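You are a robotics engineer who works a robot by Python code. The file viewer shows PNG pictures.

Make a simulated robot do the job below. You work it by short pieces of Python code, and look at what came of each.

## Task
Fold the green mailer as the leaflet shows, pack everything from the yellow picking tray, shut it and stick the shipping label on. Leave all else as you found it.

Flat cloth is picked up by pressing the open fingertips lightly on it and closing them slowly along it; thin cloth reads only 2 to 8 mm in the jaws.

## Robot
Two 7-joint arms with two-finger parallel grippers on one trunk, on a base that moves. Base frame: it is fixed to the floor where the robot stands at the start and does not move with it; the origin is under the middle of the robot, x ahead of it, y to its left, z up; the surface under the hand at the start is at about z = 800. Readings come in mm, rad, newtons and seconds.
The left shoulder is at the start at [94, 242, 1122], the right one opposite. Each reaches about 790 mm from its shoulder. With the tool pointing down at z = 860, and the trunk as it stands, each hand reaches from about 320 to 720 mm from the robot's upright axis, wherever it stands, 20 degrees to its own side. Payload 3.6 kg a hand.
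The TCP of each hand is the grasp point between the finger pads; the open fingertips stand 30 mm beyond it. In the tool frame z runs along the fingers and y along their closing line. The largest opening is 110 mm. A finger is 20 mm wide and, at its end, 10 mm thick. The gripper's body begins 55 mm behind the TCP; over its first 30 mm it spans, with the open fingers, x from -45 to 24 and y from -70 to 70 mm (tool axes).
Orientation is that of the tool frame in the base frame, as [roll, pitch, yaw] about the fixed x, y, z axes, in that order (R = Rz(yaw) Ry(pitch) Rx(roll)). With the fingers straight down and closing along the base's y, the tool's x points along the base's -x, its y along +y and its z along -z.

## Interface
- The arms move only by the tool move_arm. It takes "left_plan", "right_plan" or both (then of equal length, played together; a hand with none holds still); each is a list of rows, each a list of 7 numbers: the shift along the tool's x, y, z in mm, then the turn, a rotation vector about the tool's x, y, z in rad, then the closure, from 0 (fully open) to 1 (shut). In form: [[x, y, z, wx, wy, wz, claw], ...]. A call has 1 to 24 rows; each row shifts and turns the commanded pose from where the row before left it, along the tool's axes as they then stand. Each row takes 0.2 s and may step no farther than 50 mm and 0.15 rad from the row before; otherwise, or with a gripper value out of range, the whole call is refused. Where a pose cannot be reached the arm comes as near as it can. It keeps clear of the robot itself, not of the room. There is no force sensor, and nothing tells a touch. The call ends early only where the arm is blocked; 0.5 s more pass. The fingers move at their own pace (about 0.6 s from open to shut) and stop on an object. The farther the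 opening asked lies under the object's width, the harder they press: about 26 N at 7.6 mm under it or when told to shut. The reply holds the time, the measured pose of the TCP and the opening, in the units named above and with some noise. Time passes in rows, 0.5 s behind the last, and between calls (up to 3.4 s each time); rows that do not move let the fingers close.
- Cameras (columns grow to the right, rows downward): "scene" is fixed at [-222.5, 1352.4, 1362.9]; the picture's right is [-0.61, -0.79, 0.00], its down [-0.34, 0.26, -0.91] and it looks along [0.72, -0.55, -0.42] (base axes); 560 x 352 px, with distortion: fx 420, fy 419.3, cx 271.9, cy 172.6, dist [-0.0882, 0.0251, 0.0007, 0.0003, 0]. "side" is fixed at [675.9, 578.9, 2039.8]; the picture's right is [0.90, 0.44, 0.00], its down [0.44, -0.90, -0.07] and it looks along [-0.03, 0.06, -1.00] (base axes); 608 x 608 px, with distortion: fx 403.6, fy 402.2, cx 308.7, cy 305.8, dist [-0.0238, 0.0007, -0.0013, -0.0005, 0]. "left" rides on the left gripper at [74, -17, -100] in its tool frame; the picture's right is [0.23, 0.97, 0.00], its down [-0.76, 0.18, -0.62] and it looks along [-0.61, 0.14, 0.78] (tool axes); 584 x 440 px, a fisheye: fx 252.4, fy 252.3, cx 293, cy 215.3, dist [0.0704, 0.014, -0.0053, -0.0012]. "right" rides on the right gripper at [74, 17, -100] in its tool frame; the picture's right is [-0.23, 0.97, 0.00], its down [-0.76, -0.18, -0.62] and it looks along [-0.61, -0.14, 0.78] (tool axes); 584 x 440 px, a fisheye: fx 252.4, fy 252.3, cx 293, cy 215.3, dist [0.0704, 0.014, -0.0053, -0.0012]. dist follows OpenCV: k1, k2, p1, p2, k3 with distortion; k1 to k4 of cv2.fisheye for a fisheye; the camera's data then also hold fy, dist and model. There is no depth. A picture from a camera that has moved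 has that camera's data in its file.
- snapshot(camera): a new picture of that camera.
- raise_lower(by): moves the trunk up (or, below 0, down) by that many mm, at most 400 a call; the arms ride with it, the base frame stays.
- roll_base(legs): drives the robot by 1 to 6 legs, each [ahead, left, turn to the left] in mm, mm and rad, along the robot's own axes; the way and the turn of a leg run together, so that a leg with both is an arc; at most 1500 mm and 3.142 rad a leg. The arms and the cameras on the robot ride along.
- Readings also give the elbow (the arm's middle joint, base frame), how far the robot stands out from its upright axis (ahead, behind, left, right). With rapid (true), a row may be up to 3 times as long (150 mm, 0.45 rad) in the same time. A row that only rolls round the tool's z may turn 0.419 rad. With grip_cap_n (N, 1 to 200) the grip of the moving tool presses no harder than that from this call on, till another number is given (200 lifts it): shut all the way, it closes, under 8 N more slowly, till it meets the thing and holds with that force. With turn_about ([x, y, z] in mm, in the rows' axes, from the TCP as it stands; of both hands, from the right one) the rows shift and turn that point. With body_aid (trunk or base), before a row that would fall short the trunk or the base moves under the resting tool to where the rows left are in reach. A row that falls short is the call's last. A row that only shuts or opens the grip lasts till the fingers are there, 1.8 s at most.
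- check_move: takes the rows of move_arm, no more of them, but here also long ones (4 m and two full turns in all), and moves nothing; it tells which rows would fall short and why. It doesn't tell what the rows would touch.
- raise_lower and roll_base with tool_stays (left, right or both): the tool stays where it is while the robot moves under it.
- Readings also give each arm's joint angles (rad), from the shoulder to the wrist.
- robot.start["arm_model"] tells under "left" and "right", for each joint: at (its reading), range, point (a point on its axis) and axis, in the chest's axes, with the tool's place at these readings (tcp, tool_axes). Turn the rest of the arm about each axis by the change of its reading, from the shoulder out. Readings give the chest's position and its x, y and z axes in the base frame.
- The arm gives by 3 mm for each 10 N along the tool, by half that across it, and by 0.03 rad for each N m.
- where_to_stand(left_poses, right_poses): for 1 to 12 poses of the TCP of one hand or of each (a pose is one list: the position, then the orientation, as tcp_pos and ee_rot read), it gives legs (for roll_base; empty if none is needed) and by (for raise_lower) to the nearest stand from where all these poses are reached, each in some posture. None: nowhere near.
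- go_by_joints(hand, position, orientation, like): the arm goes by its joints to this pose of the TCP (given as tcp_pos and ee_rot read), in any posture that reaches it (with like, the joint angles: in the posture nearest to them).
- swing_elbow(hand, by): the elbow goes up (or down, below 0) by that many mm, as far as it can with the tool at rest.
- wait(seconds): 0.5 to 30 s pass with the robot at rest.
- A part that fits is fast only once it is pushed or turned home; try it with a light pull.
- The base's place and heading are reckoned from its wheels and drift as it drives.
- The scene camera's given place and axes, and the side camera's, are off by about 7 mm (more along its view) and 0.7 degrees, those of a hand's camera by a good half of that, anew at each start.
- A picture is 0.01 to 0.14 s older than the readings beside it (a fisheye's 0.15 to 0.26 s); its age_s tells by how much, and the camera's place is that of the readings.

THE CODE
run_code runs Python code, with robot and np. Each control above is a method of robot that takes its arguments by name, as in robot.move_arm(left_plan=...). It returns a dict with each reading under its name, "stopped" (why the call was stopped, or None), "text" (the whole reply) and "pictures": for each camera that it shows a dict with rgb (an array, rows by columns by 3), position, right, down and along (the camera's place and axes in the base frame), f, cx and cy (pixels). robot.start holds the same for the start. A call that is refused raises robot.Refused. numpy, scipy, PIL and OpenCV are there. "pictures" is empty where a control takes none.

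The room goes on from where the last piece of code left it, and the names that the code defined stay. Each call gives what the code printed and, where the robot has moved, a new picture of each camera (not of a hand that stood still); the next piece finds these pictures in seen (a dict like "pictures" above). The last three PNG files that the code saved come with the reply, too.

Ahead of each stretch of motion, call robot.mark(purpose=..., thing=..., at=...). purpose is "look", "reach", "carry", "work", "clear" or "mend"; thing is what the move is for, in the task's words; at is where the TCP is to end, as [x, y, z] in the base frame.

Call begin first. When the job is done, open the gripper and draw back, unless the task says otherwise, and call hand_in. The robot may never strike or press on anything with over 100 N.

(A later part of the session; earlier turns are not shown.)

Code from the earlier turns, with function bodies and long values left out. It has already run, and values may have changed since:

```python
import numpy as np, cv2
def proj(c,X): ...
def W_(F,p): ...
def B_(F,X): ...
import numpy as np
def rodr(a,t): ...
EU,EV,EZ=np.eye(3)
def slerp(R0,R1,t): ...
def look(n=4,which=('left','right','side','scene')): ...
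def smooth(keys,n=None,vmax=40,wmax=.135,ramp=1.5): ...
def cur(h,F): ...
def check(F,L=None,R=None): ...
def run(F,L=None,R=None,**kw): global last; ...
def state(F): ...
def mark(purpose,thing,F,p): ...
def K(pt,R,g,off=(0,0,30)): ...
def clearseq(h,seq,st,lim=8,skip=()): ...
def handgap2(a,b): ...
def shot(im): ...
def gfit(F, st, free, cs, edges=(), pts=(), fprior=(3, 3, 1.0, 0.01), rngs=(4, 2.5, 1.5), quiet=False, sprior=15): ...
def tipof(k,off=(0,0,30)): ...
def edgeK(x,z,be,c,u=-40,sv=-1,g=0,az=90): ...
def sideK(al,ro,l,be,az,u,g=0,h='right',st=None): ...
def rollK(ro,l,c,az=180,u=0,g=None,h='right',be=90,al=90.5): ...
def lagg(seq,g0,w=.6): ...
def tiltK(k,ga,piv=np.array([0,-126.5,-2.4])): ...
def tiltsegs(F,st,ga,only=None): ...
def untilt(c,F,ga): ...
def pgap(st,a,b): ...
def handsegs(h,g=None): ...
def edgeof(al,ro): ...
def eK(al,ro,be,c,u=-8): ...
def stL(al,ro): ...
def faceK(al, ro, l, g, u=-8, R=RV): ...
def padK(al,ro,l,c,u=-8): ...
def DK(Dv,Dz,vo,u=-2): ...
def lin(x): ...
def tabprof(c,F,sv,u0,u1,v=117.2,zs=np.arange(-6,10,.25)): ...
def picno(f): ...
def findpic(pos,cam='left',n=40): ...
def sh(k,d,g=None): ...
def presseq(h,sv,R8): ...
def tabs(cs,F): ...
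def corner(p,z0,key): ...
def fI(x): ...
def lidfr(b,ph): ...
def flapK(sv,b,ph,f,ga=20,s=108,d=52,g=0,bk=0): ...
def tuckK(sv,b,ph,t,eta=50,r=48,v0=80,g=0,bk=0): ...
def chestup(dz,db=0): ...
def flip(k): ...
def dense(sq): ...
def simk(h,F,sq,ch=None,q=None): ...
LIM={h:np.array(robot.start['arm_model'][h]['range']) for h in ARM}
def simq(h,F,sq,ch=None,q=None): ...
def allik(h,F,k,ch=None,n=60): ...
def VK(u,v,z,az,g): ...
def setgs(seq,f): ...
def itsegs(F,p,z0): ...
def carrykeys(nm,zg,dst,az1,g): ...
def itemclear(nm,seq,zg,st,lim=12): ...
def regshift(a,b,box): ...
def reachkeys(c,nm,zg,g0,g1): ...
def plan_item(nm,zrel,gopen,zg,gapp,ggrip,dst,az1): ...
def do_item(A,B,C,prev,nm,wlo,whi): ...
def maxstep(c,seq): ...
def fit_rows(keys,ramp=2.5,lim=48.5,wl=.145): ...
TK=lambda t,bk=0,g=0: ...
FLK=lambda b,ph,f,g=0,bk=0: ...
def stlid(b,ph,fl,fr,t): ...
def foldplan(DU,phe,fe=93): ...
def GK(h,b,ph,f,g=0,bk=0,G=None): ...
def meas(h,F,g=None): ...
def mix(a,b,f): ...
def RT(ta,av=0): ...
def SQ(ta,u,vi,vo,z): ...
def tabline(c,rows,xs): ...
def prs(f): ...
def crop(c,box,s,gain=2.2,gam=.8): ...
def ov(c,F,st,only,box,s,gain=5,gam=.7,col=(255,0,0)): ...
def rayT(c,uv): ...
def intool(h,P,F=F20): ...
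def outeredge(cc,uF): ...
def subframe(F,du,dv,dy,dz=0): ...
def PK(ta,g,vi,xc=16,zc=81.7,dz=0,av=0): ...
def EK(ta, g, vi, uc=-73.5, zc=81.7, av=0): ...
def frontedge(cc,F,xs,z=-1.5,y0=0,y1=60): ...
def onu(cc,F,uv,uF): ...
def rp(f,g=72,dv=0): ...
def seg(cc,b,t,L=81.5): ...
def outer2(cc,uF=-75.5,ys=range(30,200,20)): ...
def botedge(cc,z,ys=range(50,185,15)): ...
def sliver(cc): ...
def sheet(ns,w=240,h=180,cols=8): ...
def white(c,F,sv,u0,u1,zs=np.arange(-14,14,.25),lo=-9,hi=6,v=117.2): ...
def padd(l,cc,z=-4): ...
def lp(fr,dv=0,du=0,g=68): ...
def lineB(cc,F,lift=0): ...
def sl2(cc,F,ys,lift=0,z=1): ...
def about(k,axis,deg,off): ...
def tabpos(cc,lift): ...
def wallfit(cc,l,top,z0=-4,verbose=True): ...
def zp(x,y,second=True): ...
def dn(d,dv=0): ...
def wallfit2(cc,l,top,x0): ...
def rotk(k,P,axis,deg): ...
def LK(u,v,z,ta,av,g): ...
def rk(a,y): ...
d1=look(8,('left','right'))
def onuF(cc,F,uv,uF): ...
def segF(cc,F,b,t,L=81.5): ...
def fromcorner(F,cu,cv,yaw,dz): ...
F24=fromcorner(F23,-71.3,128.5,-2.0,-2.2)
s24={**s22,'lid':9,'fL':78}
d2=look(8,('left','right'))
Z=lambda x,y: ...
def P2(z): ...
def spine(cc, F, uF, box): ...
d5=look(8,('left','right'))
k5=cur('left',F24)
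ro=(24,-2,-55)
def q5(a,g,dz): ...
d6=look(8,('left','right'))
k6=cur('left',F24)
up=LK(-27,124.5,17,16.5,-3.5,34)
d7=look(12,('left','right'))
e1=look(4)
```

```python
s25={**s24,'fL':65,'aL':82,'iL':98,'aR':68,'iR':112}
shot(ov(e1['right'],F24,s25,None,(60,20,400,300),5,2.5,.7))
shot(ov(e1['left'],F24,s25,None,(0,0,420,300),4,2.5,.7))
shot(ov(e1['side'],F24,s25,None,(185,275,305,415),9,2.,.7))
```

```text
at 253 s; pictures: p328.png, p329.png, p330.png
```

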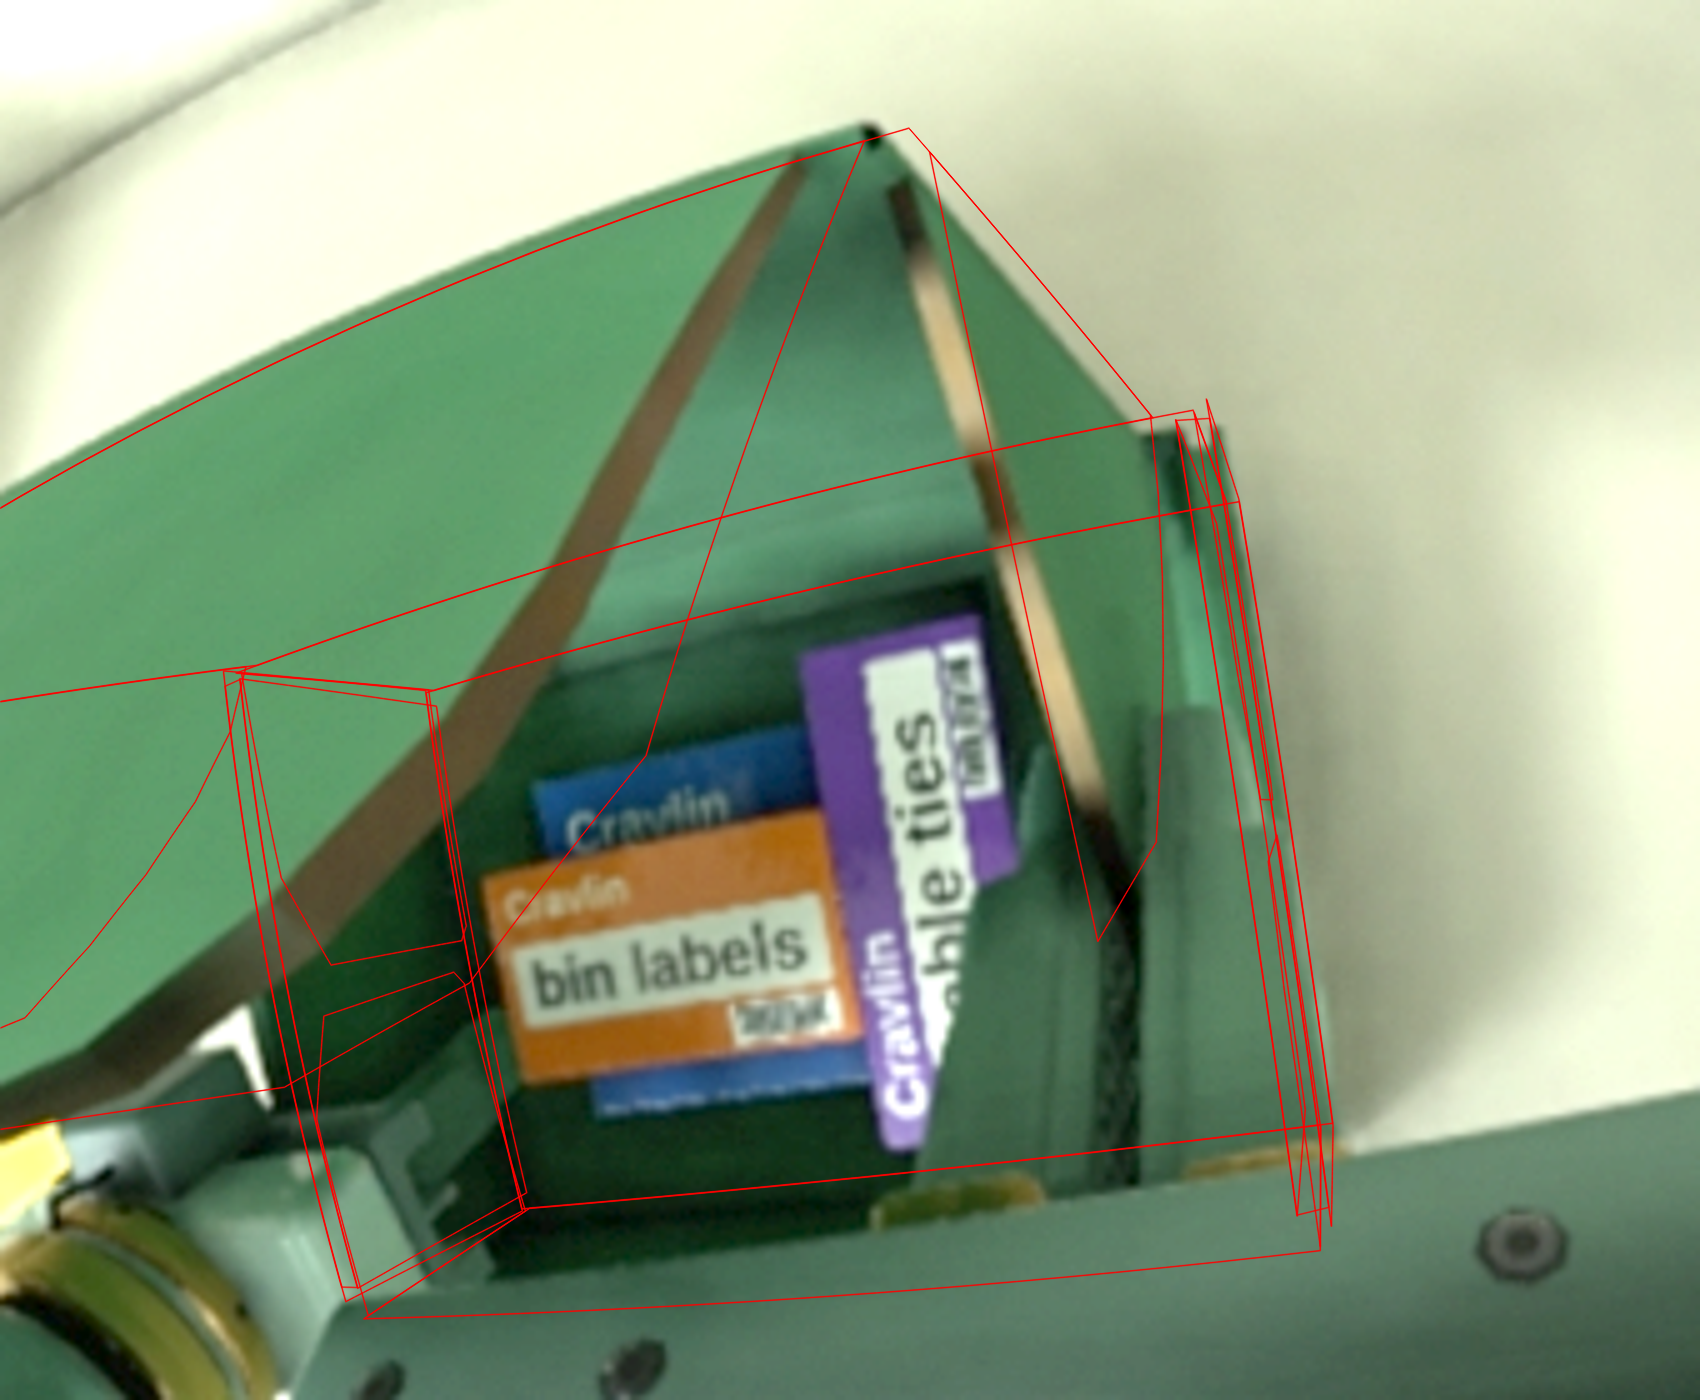

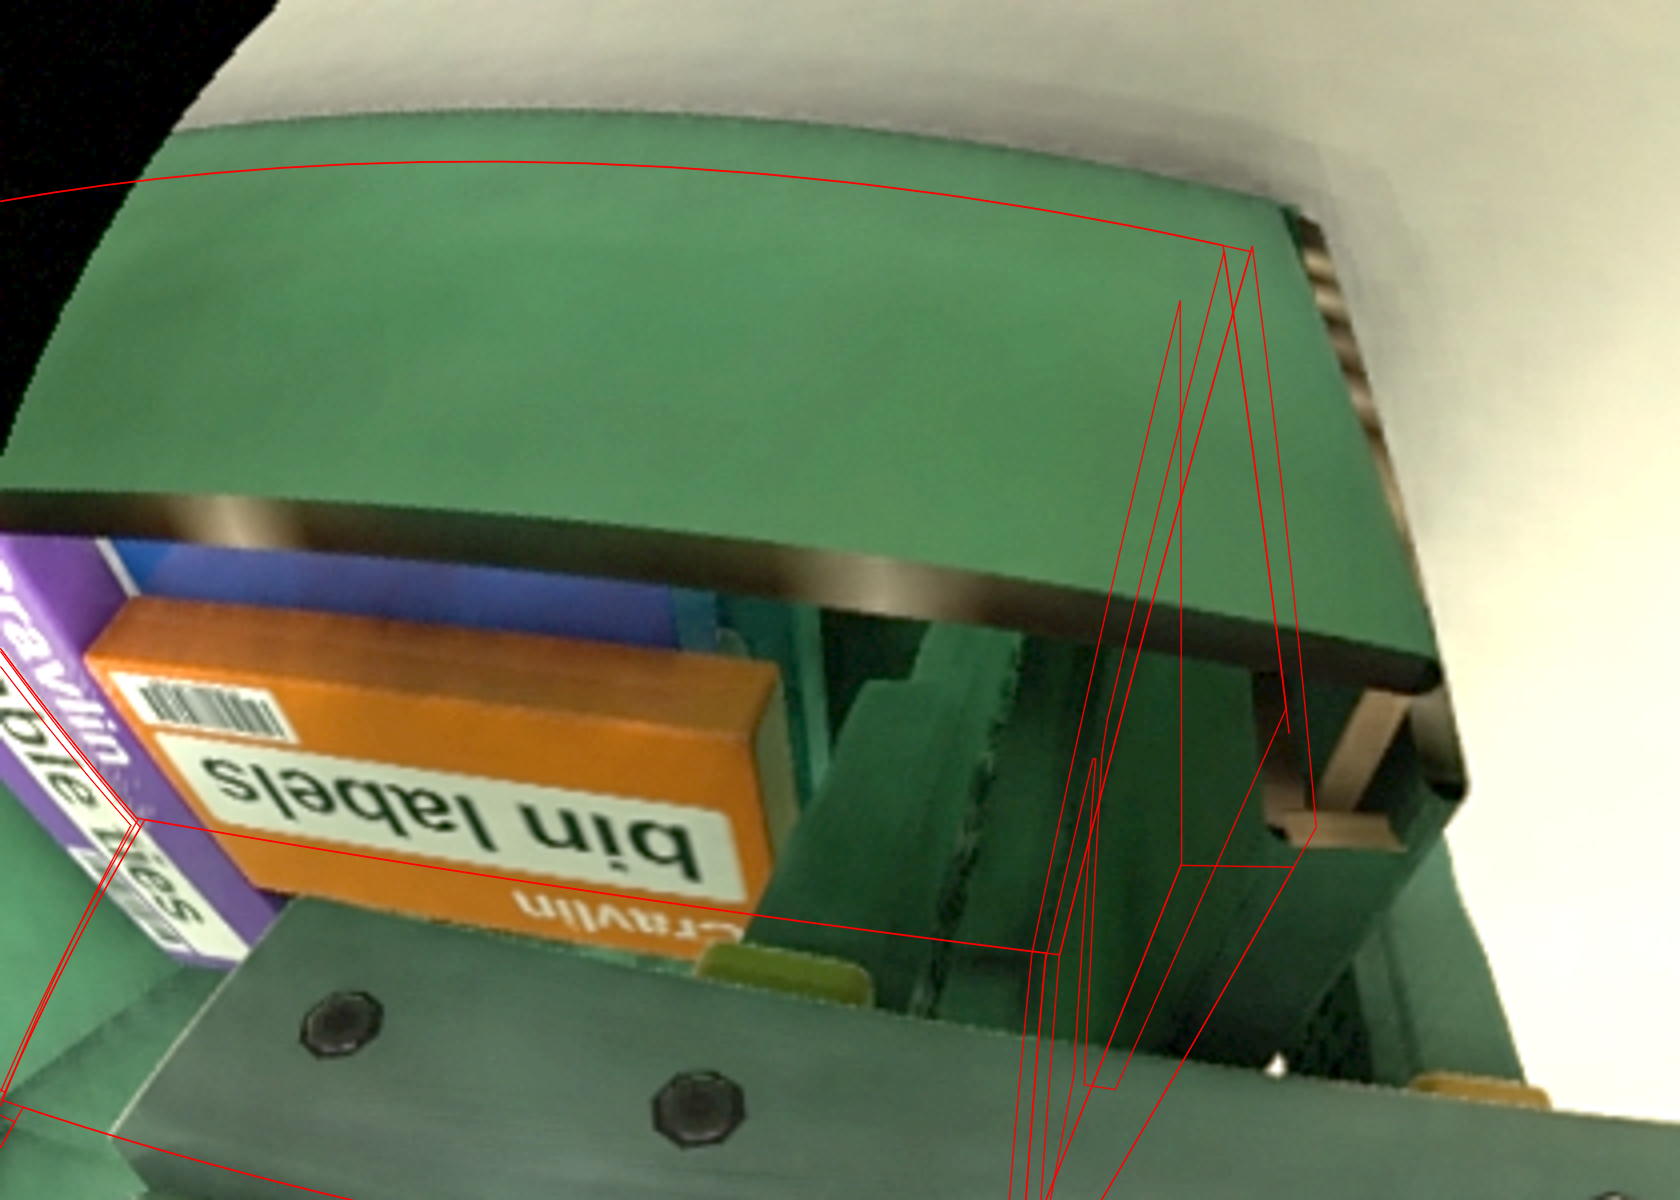

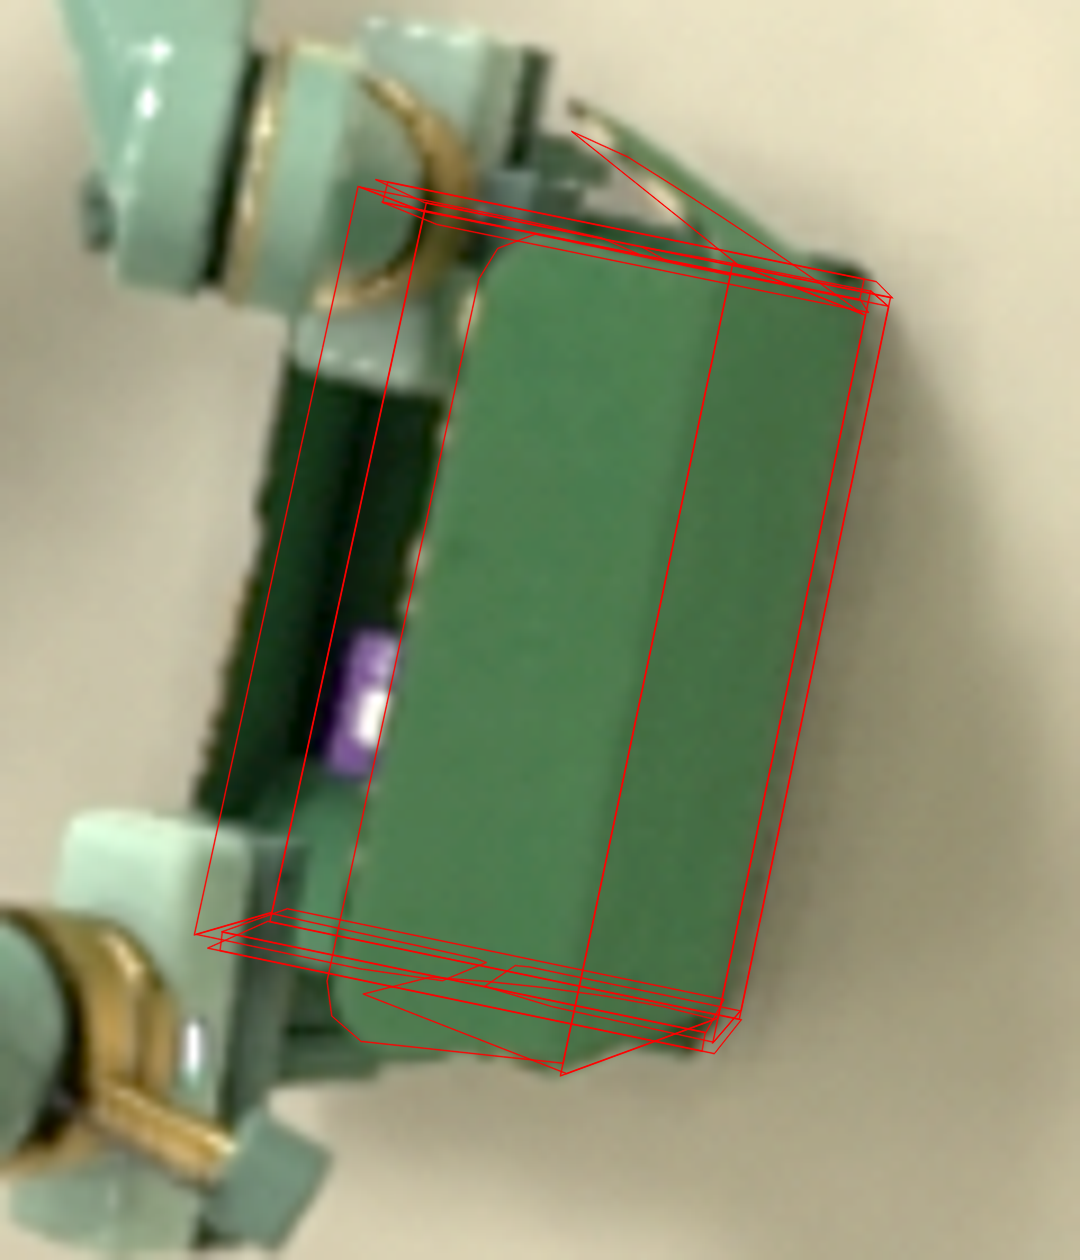

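```python
print(frontedge(e1['left'],F24,range(80,310,20),y0=15,y1=70))
F25=subframe(F24,-7,3.5,0)
ed=[('left','f',(0,-20),(0,122),1),('side','f',(80.2,-90),(80.2,55),1),('side','lid',(0,-114),(0,114),1),('side','lid',(159.5,-110),(159.5,110),0),('right','lid',(159.5,-110),(159.5,-20),1),('right','lid',(0,-114),(159.5,-114),1),('right','sR',(81.5,-30),(81.5,80),1),('left','sL',(0,-82),(81.5,-82),1)]
F25,s25=gfit(F25,s25,['f','b','lid'],e1,ed,fprior=(6,6,2,.01),rngs=(6,3,2))
print(B_(F24,F25['o']),F25['ang']-F24['ang'])
shot(ov(e1['right'],F25,s25,None,(60,20,400,300),5,2.5,.7))
shot(ov(e1['left'],F25,s25,None,(0,0,420,300),4,2.5,.7))
shot(ov(e1['side'],F25,s25,None,(185,275,305,415),9,2.,.7))
```

```text
(np.float64(-87.8), np.float64(0.16), array([[-87.4, -87.5, -87.5, -87.6, -87.6, -87.6, -87.7, -87.7, -87.7, -87.7, -87.8, -87.7],
       [ 13.2,  24.9,  35.8,  46.1,  55.9,  65.2,  74.3,  83.1,  91.9, 100.5, 109.2, 118.1]]))
{'f': 86.3, 'b': 86.2, 'lid': 13.2} dF [1.05 0.41 0.28 0.  ] n [17, 21, 24, 7, 18, 4] med 0.2 ptres []
[-5.95  3.91  0.  ] 0.2754479145502309
at 253 s; pictures: p331.png, p332.png, p333.png
```

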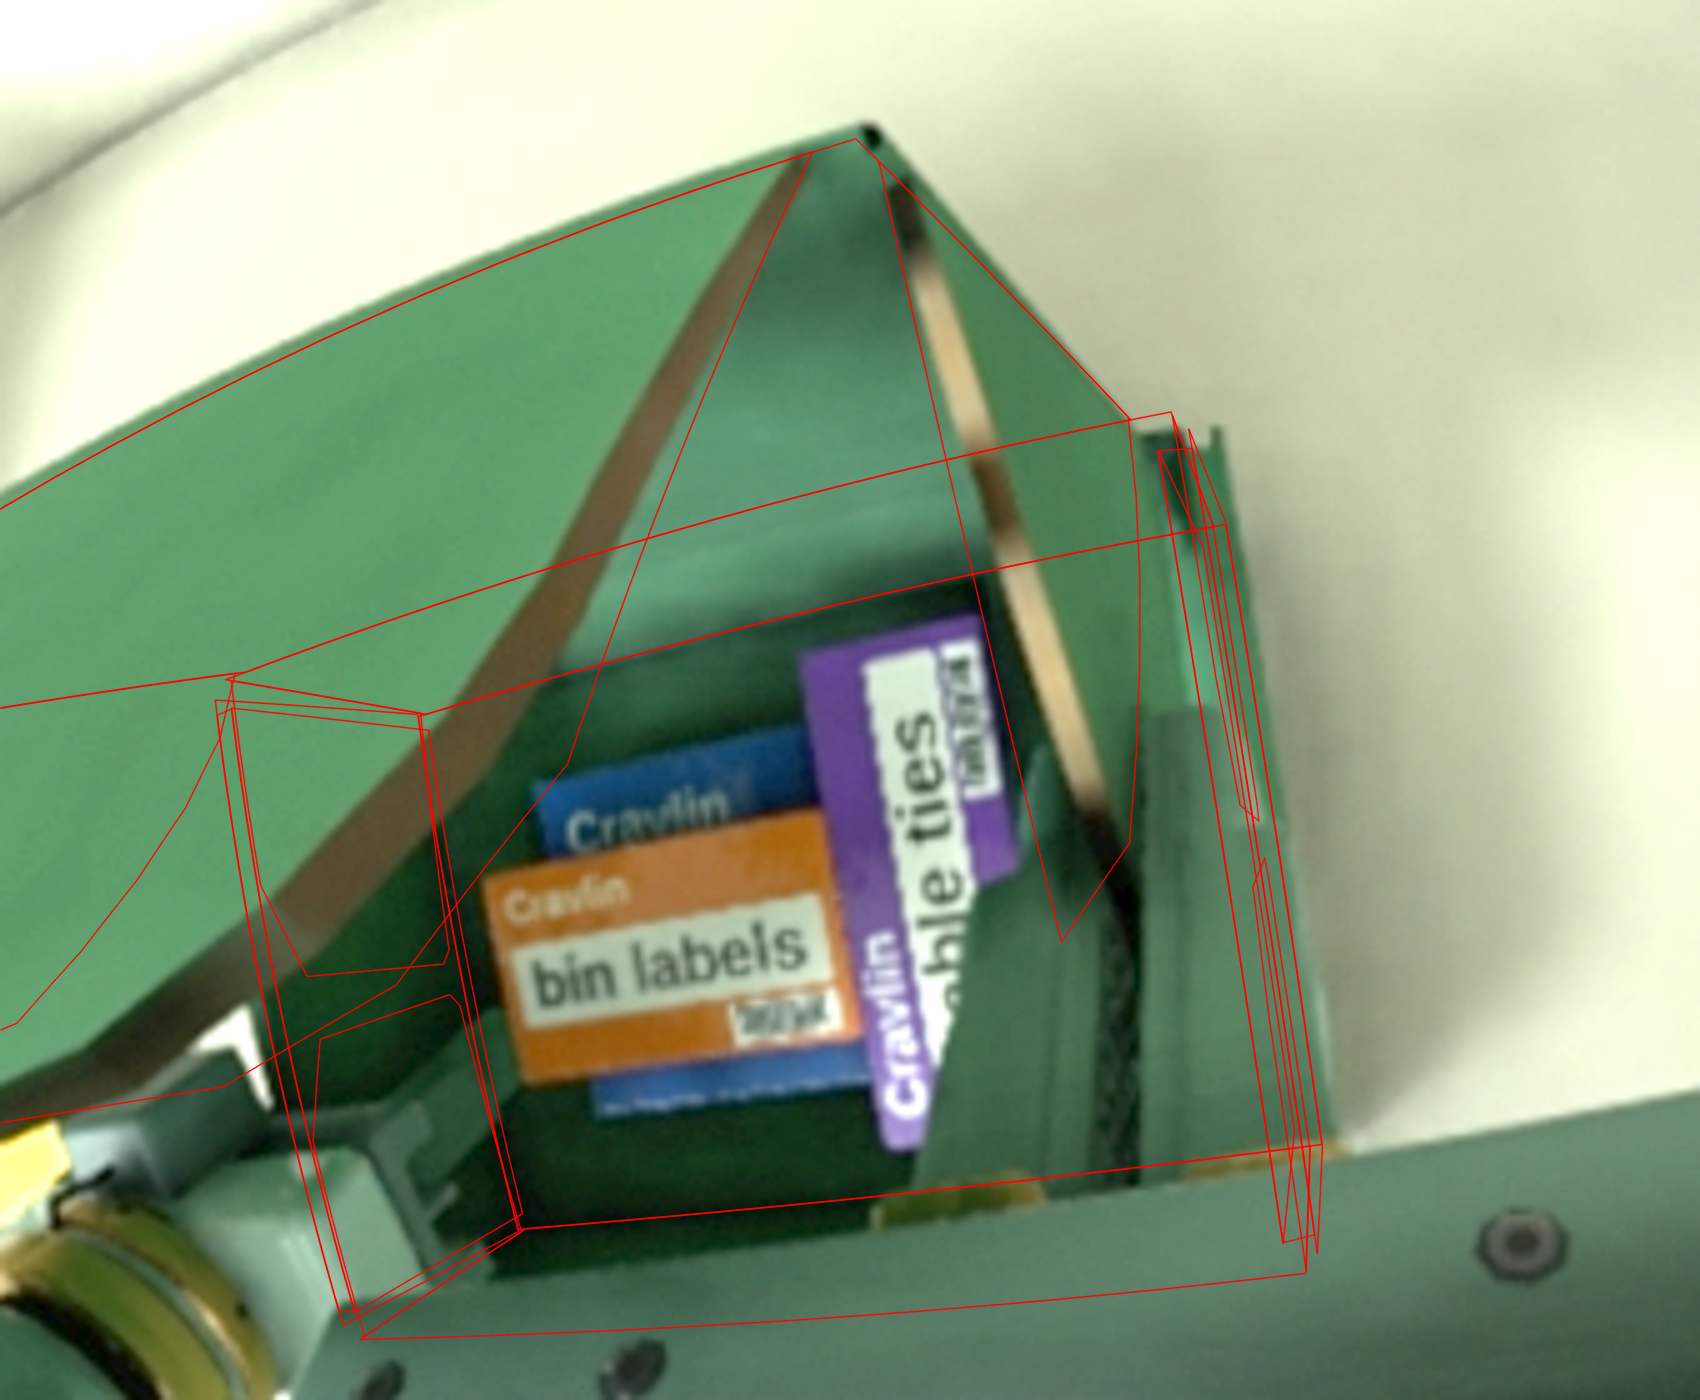

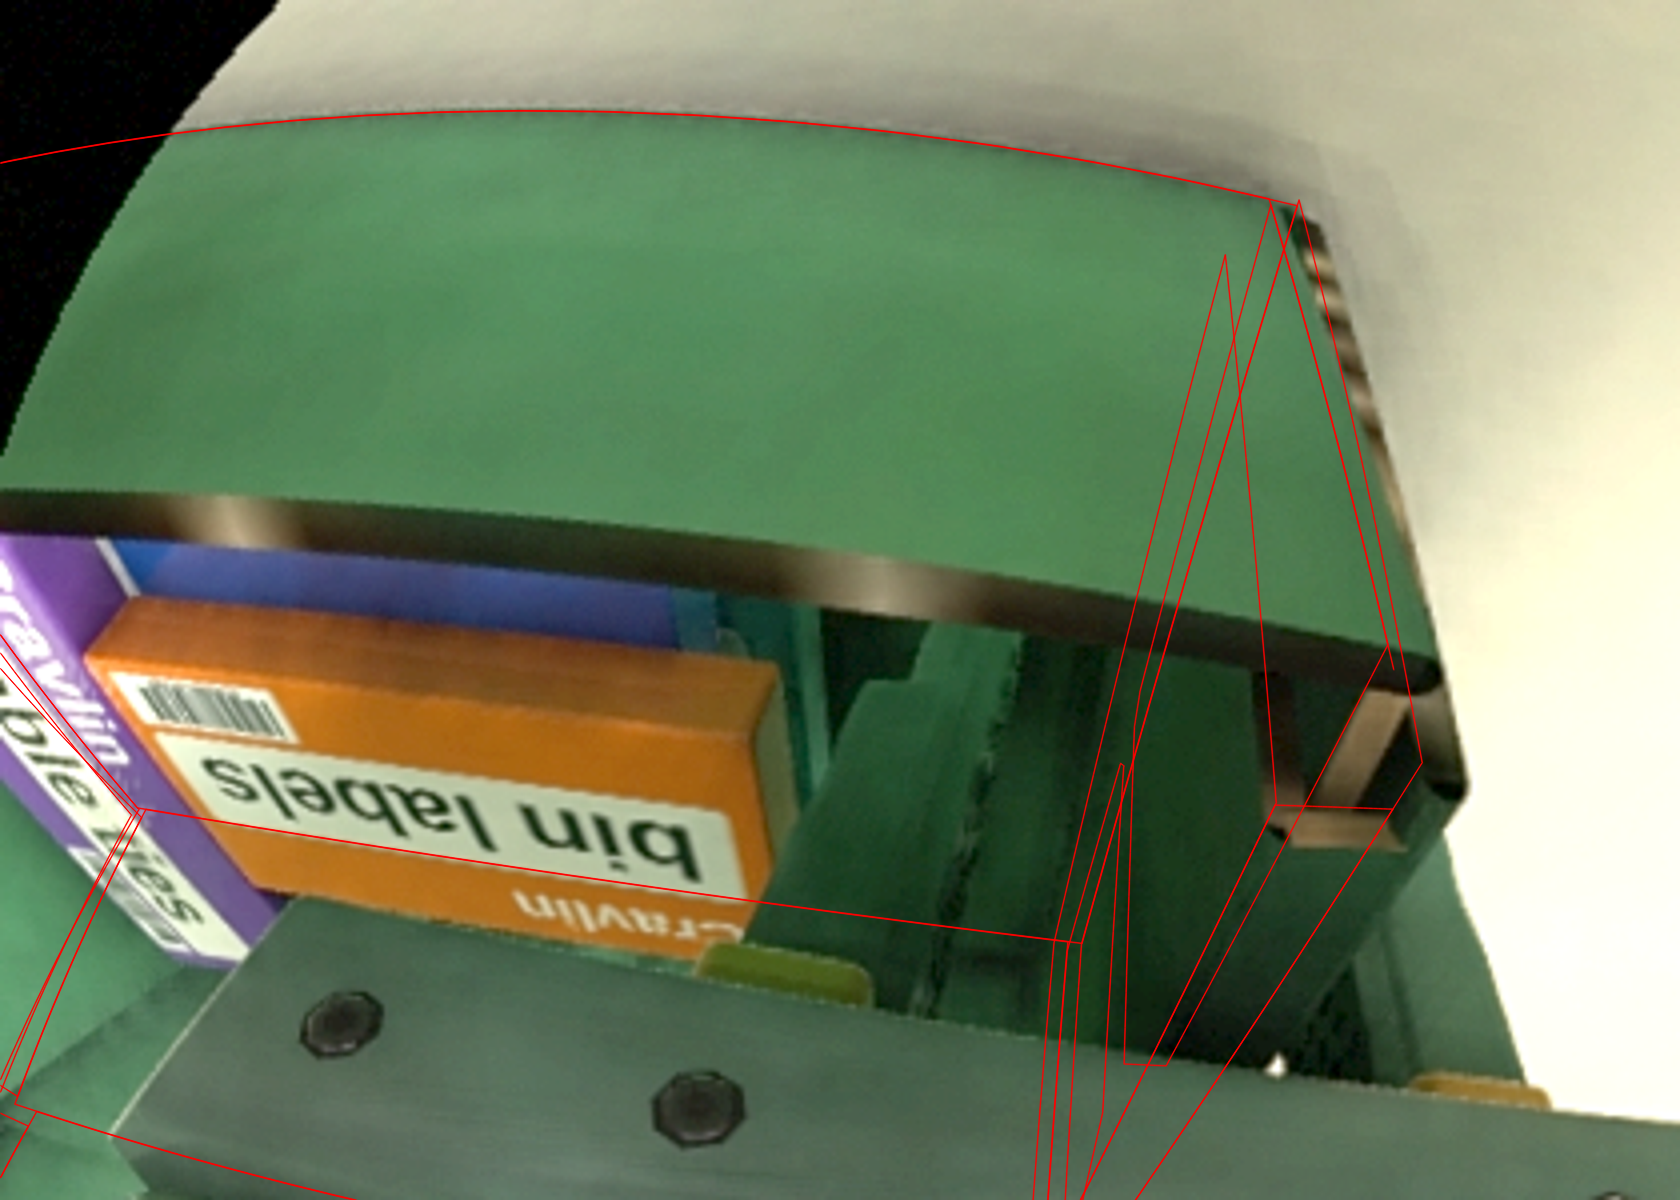

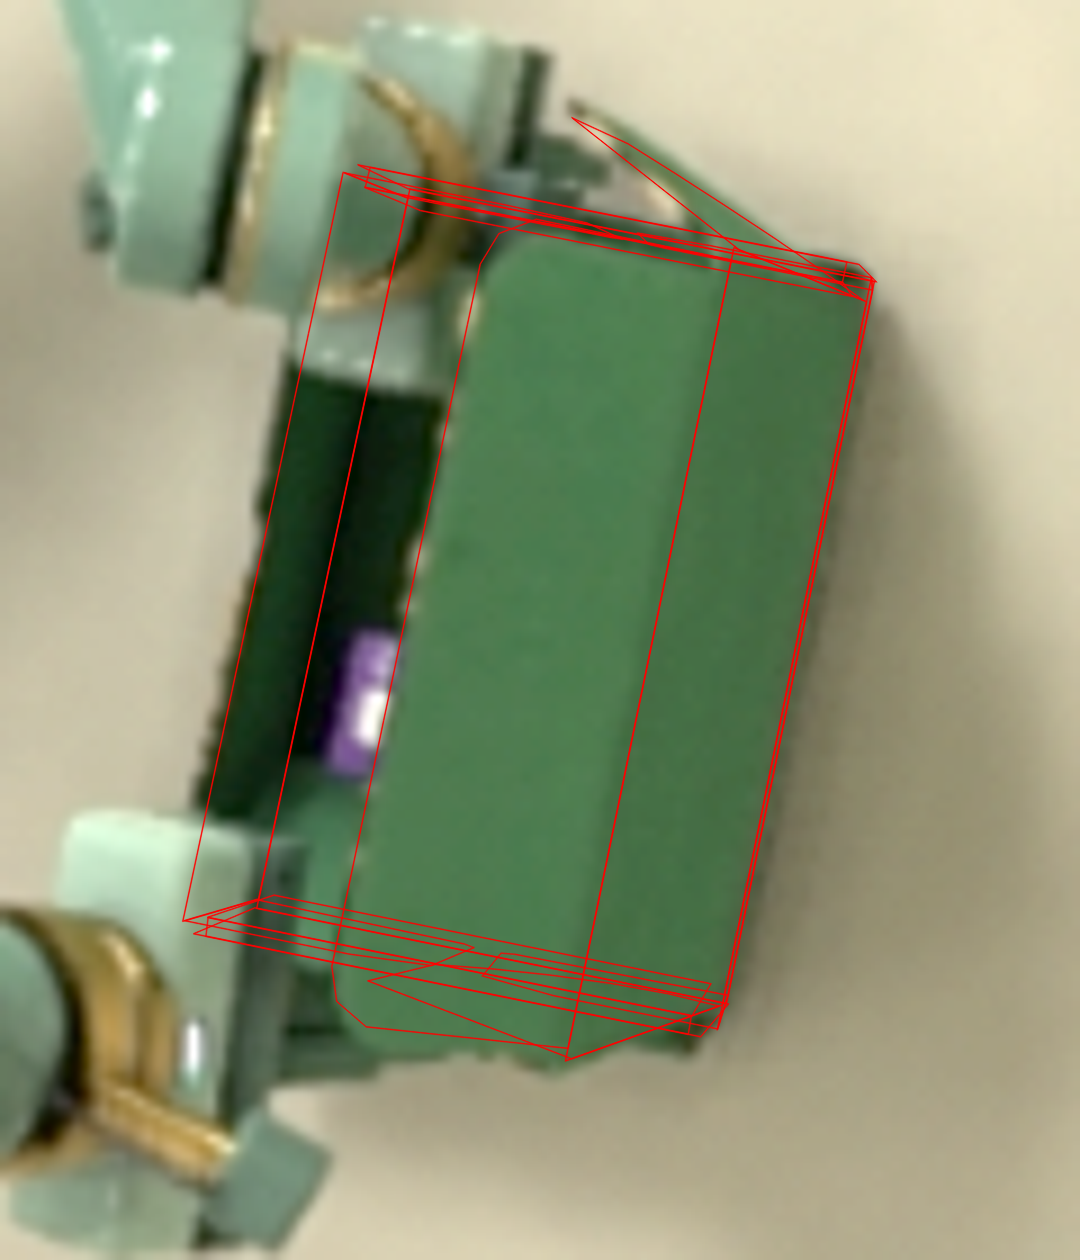

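```python
print({k:round(float(v),1) for k,v in s25.items()})
F25=subframe(F24,-5.8,3.2,0.2)
s25.update(b=87.5,lid=12.2,fL=61,t=44)
b25=87.5; ph25=s25['lid']+b25-90
k0=cur('left',F25); print(tipof(k0),ph25)
k1=sh(k0,-k0[1][:,2]*78,34)
kpre=FLK(b25,ph25,61,34,42); print(tipof(k1),tipof(kpre),kpre[1].round(2))
k2=K([-45,140,175],slerp(k1[1],kpre[1],.7),34)
Lq=fit_rows([k0,k1,k2,kpre],ramp=2)
print(len(Lq)); 
for k in Lq: print(tipof(k))
clearseq('left',Lq,s25,8)
print(simq('left',F25,[k0]+Lq)[0])
check(F25,Lq)
print(handgap2(kpre,cur('right',F25)))
```

```text
{'f': 86.3, 'b': 86.2, 'eFR': 90.0, 'eBR': 90.0, 'eFL': 90.0, 'eBL': 90.0, 'fL': 65.0, 'sR': 90.2, 'aR': 68.0, 'iR': 112.0, 'sL': 90.0, 'aL': 82.0, 'iL': 98.0, 'fR': 93.0, 't': 42.1, 'lid': 13.2}
[-20.8 121.4  17. ] 9.700000000000003
[-42.9 116.9  91.7] [  0.3 147.6 213.3] [[-0.75  0.48  0.45]
 [ 0.46  0.87 -0.17]
 [-0.48  0.08 -0.88]]
8
[-24.9 119.8  28.7]
[-36.1 117.3  62. ]
[-43.4 116.9  99.3]
[-44.9 123.4 129.5]
[-45.4 134.2 156.6]
[-40.5 142.1 184.7]
[-11.2 146.4 206.1]
[  0.3 147.6 213.3]
left 0 ['sL:fing+:7', 'aL:fing+:7']
left 1 ['sL:tip+:7', 'aL:tip+:7']
1:q4 0.77 | 2:q4 0.69 | 3:q4 0.63 | 4:q4 0.56 | 5:q4 0.52 | 6:q4 0.52 | 7:q4 0.64 | 8:q4 0.69
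left 8 rows, max step 38.0 0.134
every row is in reach
{'body/body': 142, 'neck/body': 175, 'motor/body': 185}
at 253 s; pictures: scene, side
```

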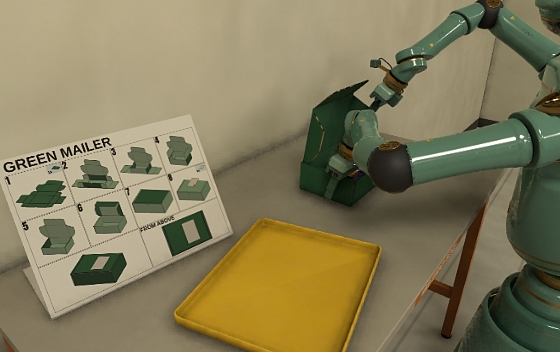

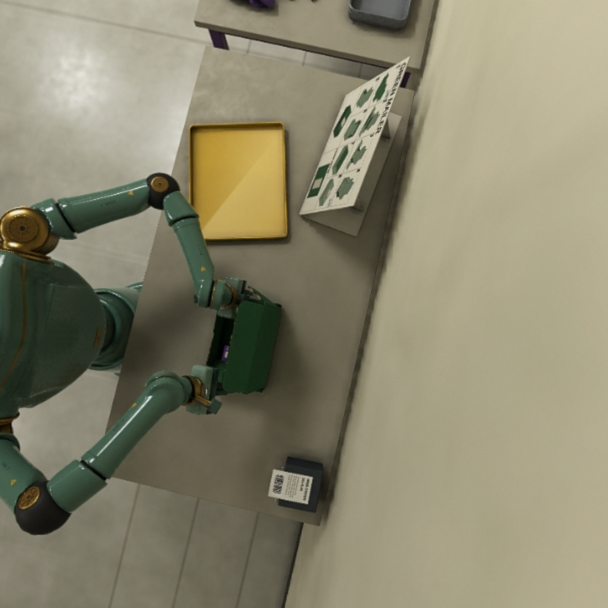

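```python
s25.update(fR=62)
r0=cur('right',F25); print(tipof(r0),r0[1].round(2))
rpre=LK(-49,-124.5,104,16.5,2.5,34)
def spinpath(sg,n=13):
    # backbone with the un-spun orientation, plus a spin about the tool's z
    a=sh(r0,[0,-3,0],50); b=sh(a,-r0[1][:,2]*48+[0,-16,0],50)
    e=flip(rpre); c=K([-62,-138,185],slerp(r0[1],e[1],.6),40)
    bb=smooth([a,b,c,e],n=n,ramp=2)
    t=np.arange(1,n+1)/n; w=np.clip((t-.2)/.8,0,1); w=.5*w+.5*(3*w**2-2*w**3)
    return [(k[0],k[1]@rodr(EZ,sg*np.pi*x),k[2]) for k,x in zip(bb,w)]
for sg in (1,-1):
    Rq=spinpath(sg); print(sg,maxstep(r0,Rq)); o,q=simq('right',F25,[r0]+Rq); print(o,q.round(2))
    clearseq('right',Rq[2:],s25,10)
    print([ (k[0]+k[1]@[81,19,-109]).round(0).tolist() for k in Rq[::2]])
print(LIM)
```

```text
[  12.7 -119.3  172. ] [[ 0.85  0.04  0.53]
 [ 0.02 -1.    0.04]
 [ 0.53 -0.02 -0.85]]
1 (np.float64(21.282732496396502), np.float64(0.3780318300762699))
1:q3 0.48 | 2:q3 0.57 | 3:q3 0.63 | 4:q3 0.68 | 5:q4 0.69 | 6:q4 0.65 | 7:q4 0.65 | 8:q7 0.43 | 9:q7 0.14 | 10:q7 0.00 | 11:E17 | 12:E40 | 13:E58 [ 1.55  0.2  -1.12  1.29 -2.86  2.36  3.  ]
[[7.0, -147.0, 338.0], [-7.0, -166.0, 367.0], [-44.0, -202.0, 357.0], [-109.0, -220.0, 318.0], [-159.0, -197.0, 274.0], [-176.0, -143.0, 233.0], [-166.0, -101.0, 213.0]]
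-1 (np.float64(21.282732496396502), np.float64(0.3760496431997466))
1:q3 0.48 | 2:q3 0.57 | 3:q3 0.62 | 4:q3 0.64 | 5:q3 0.64 | 6:q3 0.65 | 7:q3 0.64 | 8:q3 0.64 | 9:q3 0.63 | 10:q3 0.62 | 11:q3 0.60 | 12:q3 0.59 | 13:q3 0.59 [ 2.07  0.26 -1.97  1.69 -2.03  1.44 -2.13]
[[7.0, -147.0, 338.0], [-5.0, -155.0, 368.0], [-29.0, -114.0, 368.0], [-78.0, -64.0, 329.0], [-128.0, -50.0, 282.0], [-160.0, -72.0, 235.0], [-166.0, -101.0, 213.0]]
{'left': array([[-1.15,  2.97],
       [-0.4 ,  2.57],
       [-2.57,  2.57],
       [ 0.03,  2.51],
       [-2.86,  2.86],
       [-2.86,  2.86],
       [-3.  ,  3.  ]]), 'right': array([[-1.15,  2.97],
       [-0.4 ,  2.57],
       [-2.57,  2.57],
       [ 0.03,  2.51],
       [-2.86,  2.86],
       [-2.86,  2.86],
       [-3.  ,  3.  ]])}
at 253 s; pictures: none, as the robot has not moved
```

```python
k1=sh(k0,-k0[1][:,2]*78+[0,3,0],34)
Lq=fit_rows([k0,k1,k2,kpre],ramp=2)
mark('reach','left lid flap',F25,kpre[0])
run(F25,Lq)
e2=look(6,('left','side'))
shot(crop(e2['left'],(0,0,584,440),2,2.2,.8))
print(proj(e2['left'],W_(F25,np.array([[-60,-118,0],[60,-118,0],[-78,-122,82],[-60,118,0],[60,118,0]]))))
```

```text
left tip [  0.2 148.3 214.2] err [-0.2  0.7  0.9] [-0.3 -0.1  0.3] gap 33.9 q [ 1.66  0.88 -1.16  1.83  1.86 -1.77  0.94] elb [-288.  386.  314.]
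right tip [   9.8 -118.6  171.4] err [-2.9  0.9 -0.6] [-0.7  0.1  0.4] gap 2.3 q [ 2.38  0.17 -2.25  1.68 -1.87  1.02  1.21] elb [-238. -349.  487.]
t 255.4 chest [31.1, 273.5, 1128.9]
[[ 90.11  48.03]
 [145.48 103.82]
 [ 46.17  81.17]
 [246.97 -39.77]
 [286.01  55.57]]
at 255 s; pictures: scene, left, side, p334.png
```

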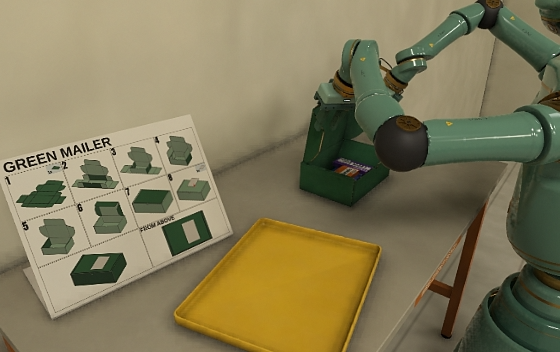

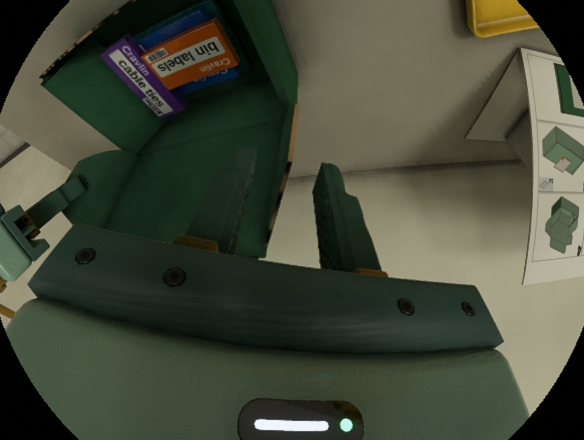

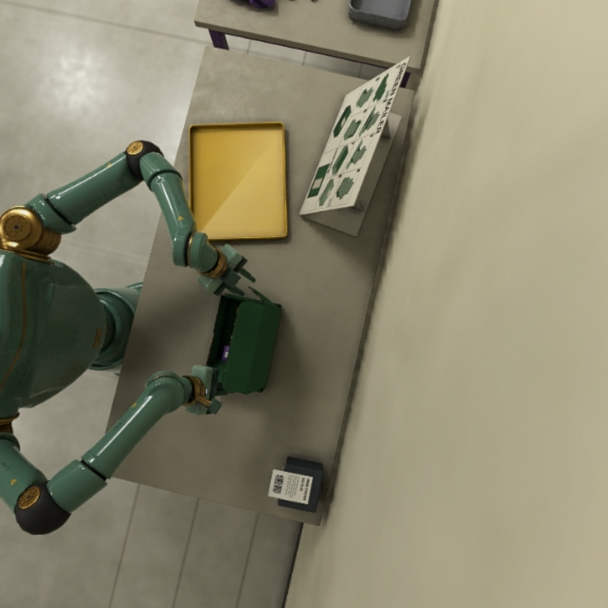

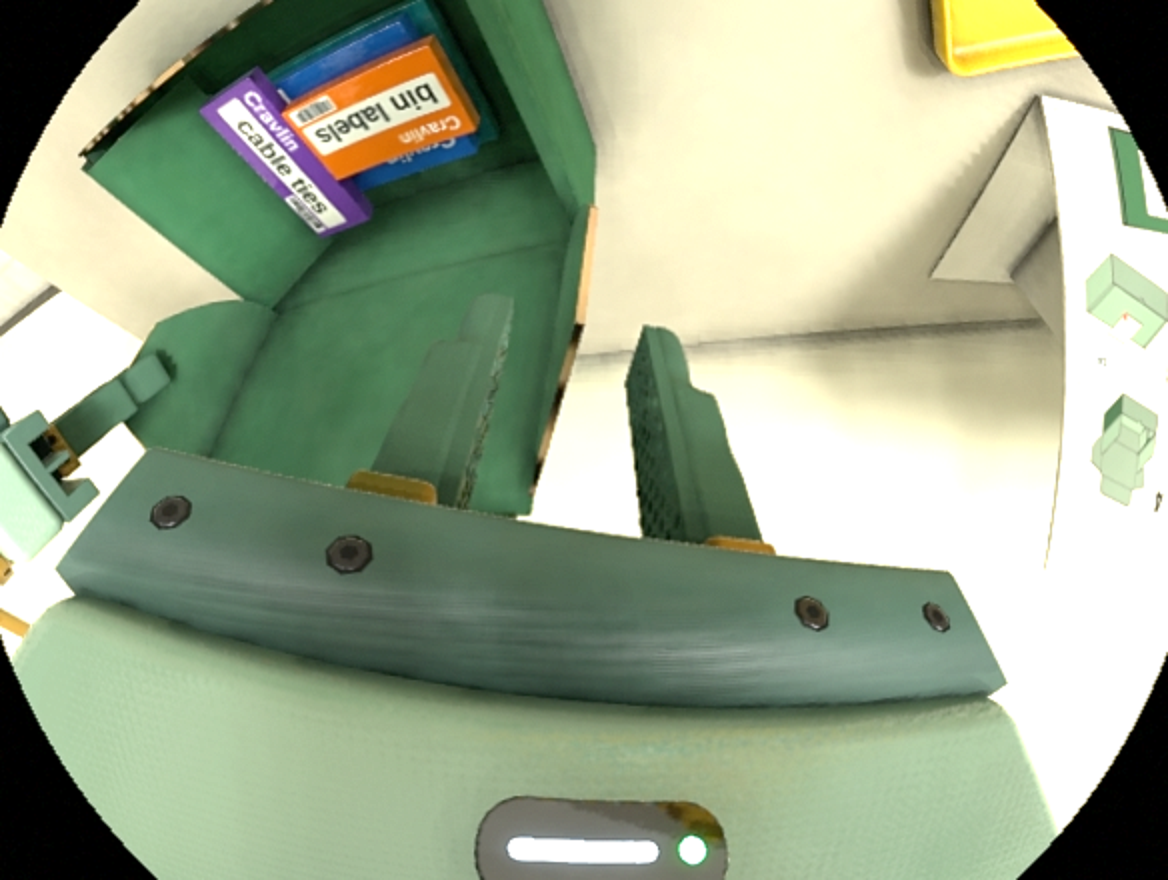

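```python
shot(crop(e2['left'],(30,20,200,170),9,3.5,.7))
shot(ov(e2['left'],F25,s25,None,(20,0,380,280),4.5,2.5,.7))
```

```text
at 255 s; pictures: p335.png, p336.png
```

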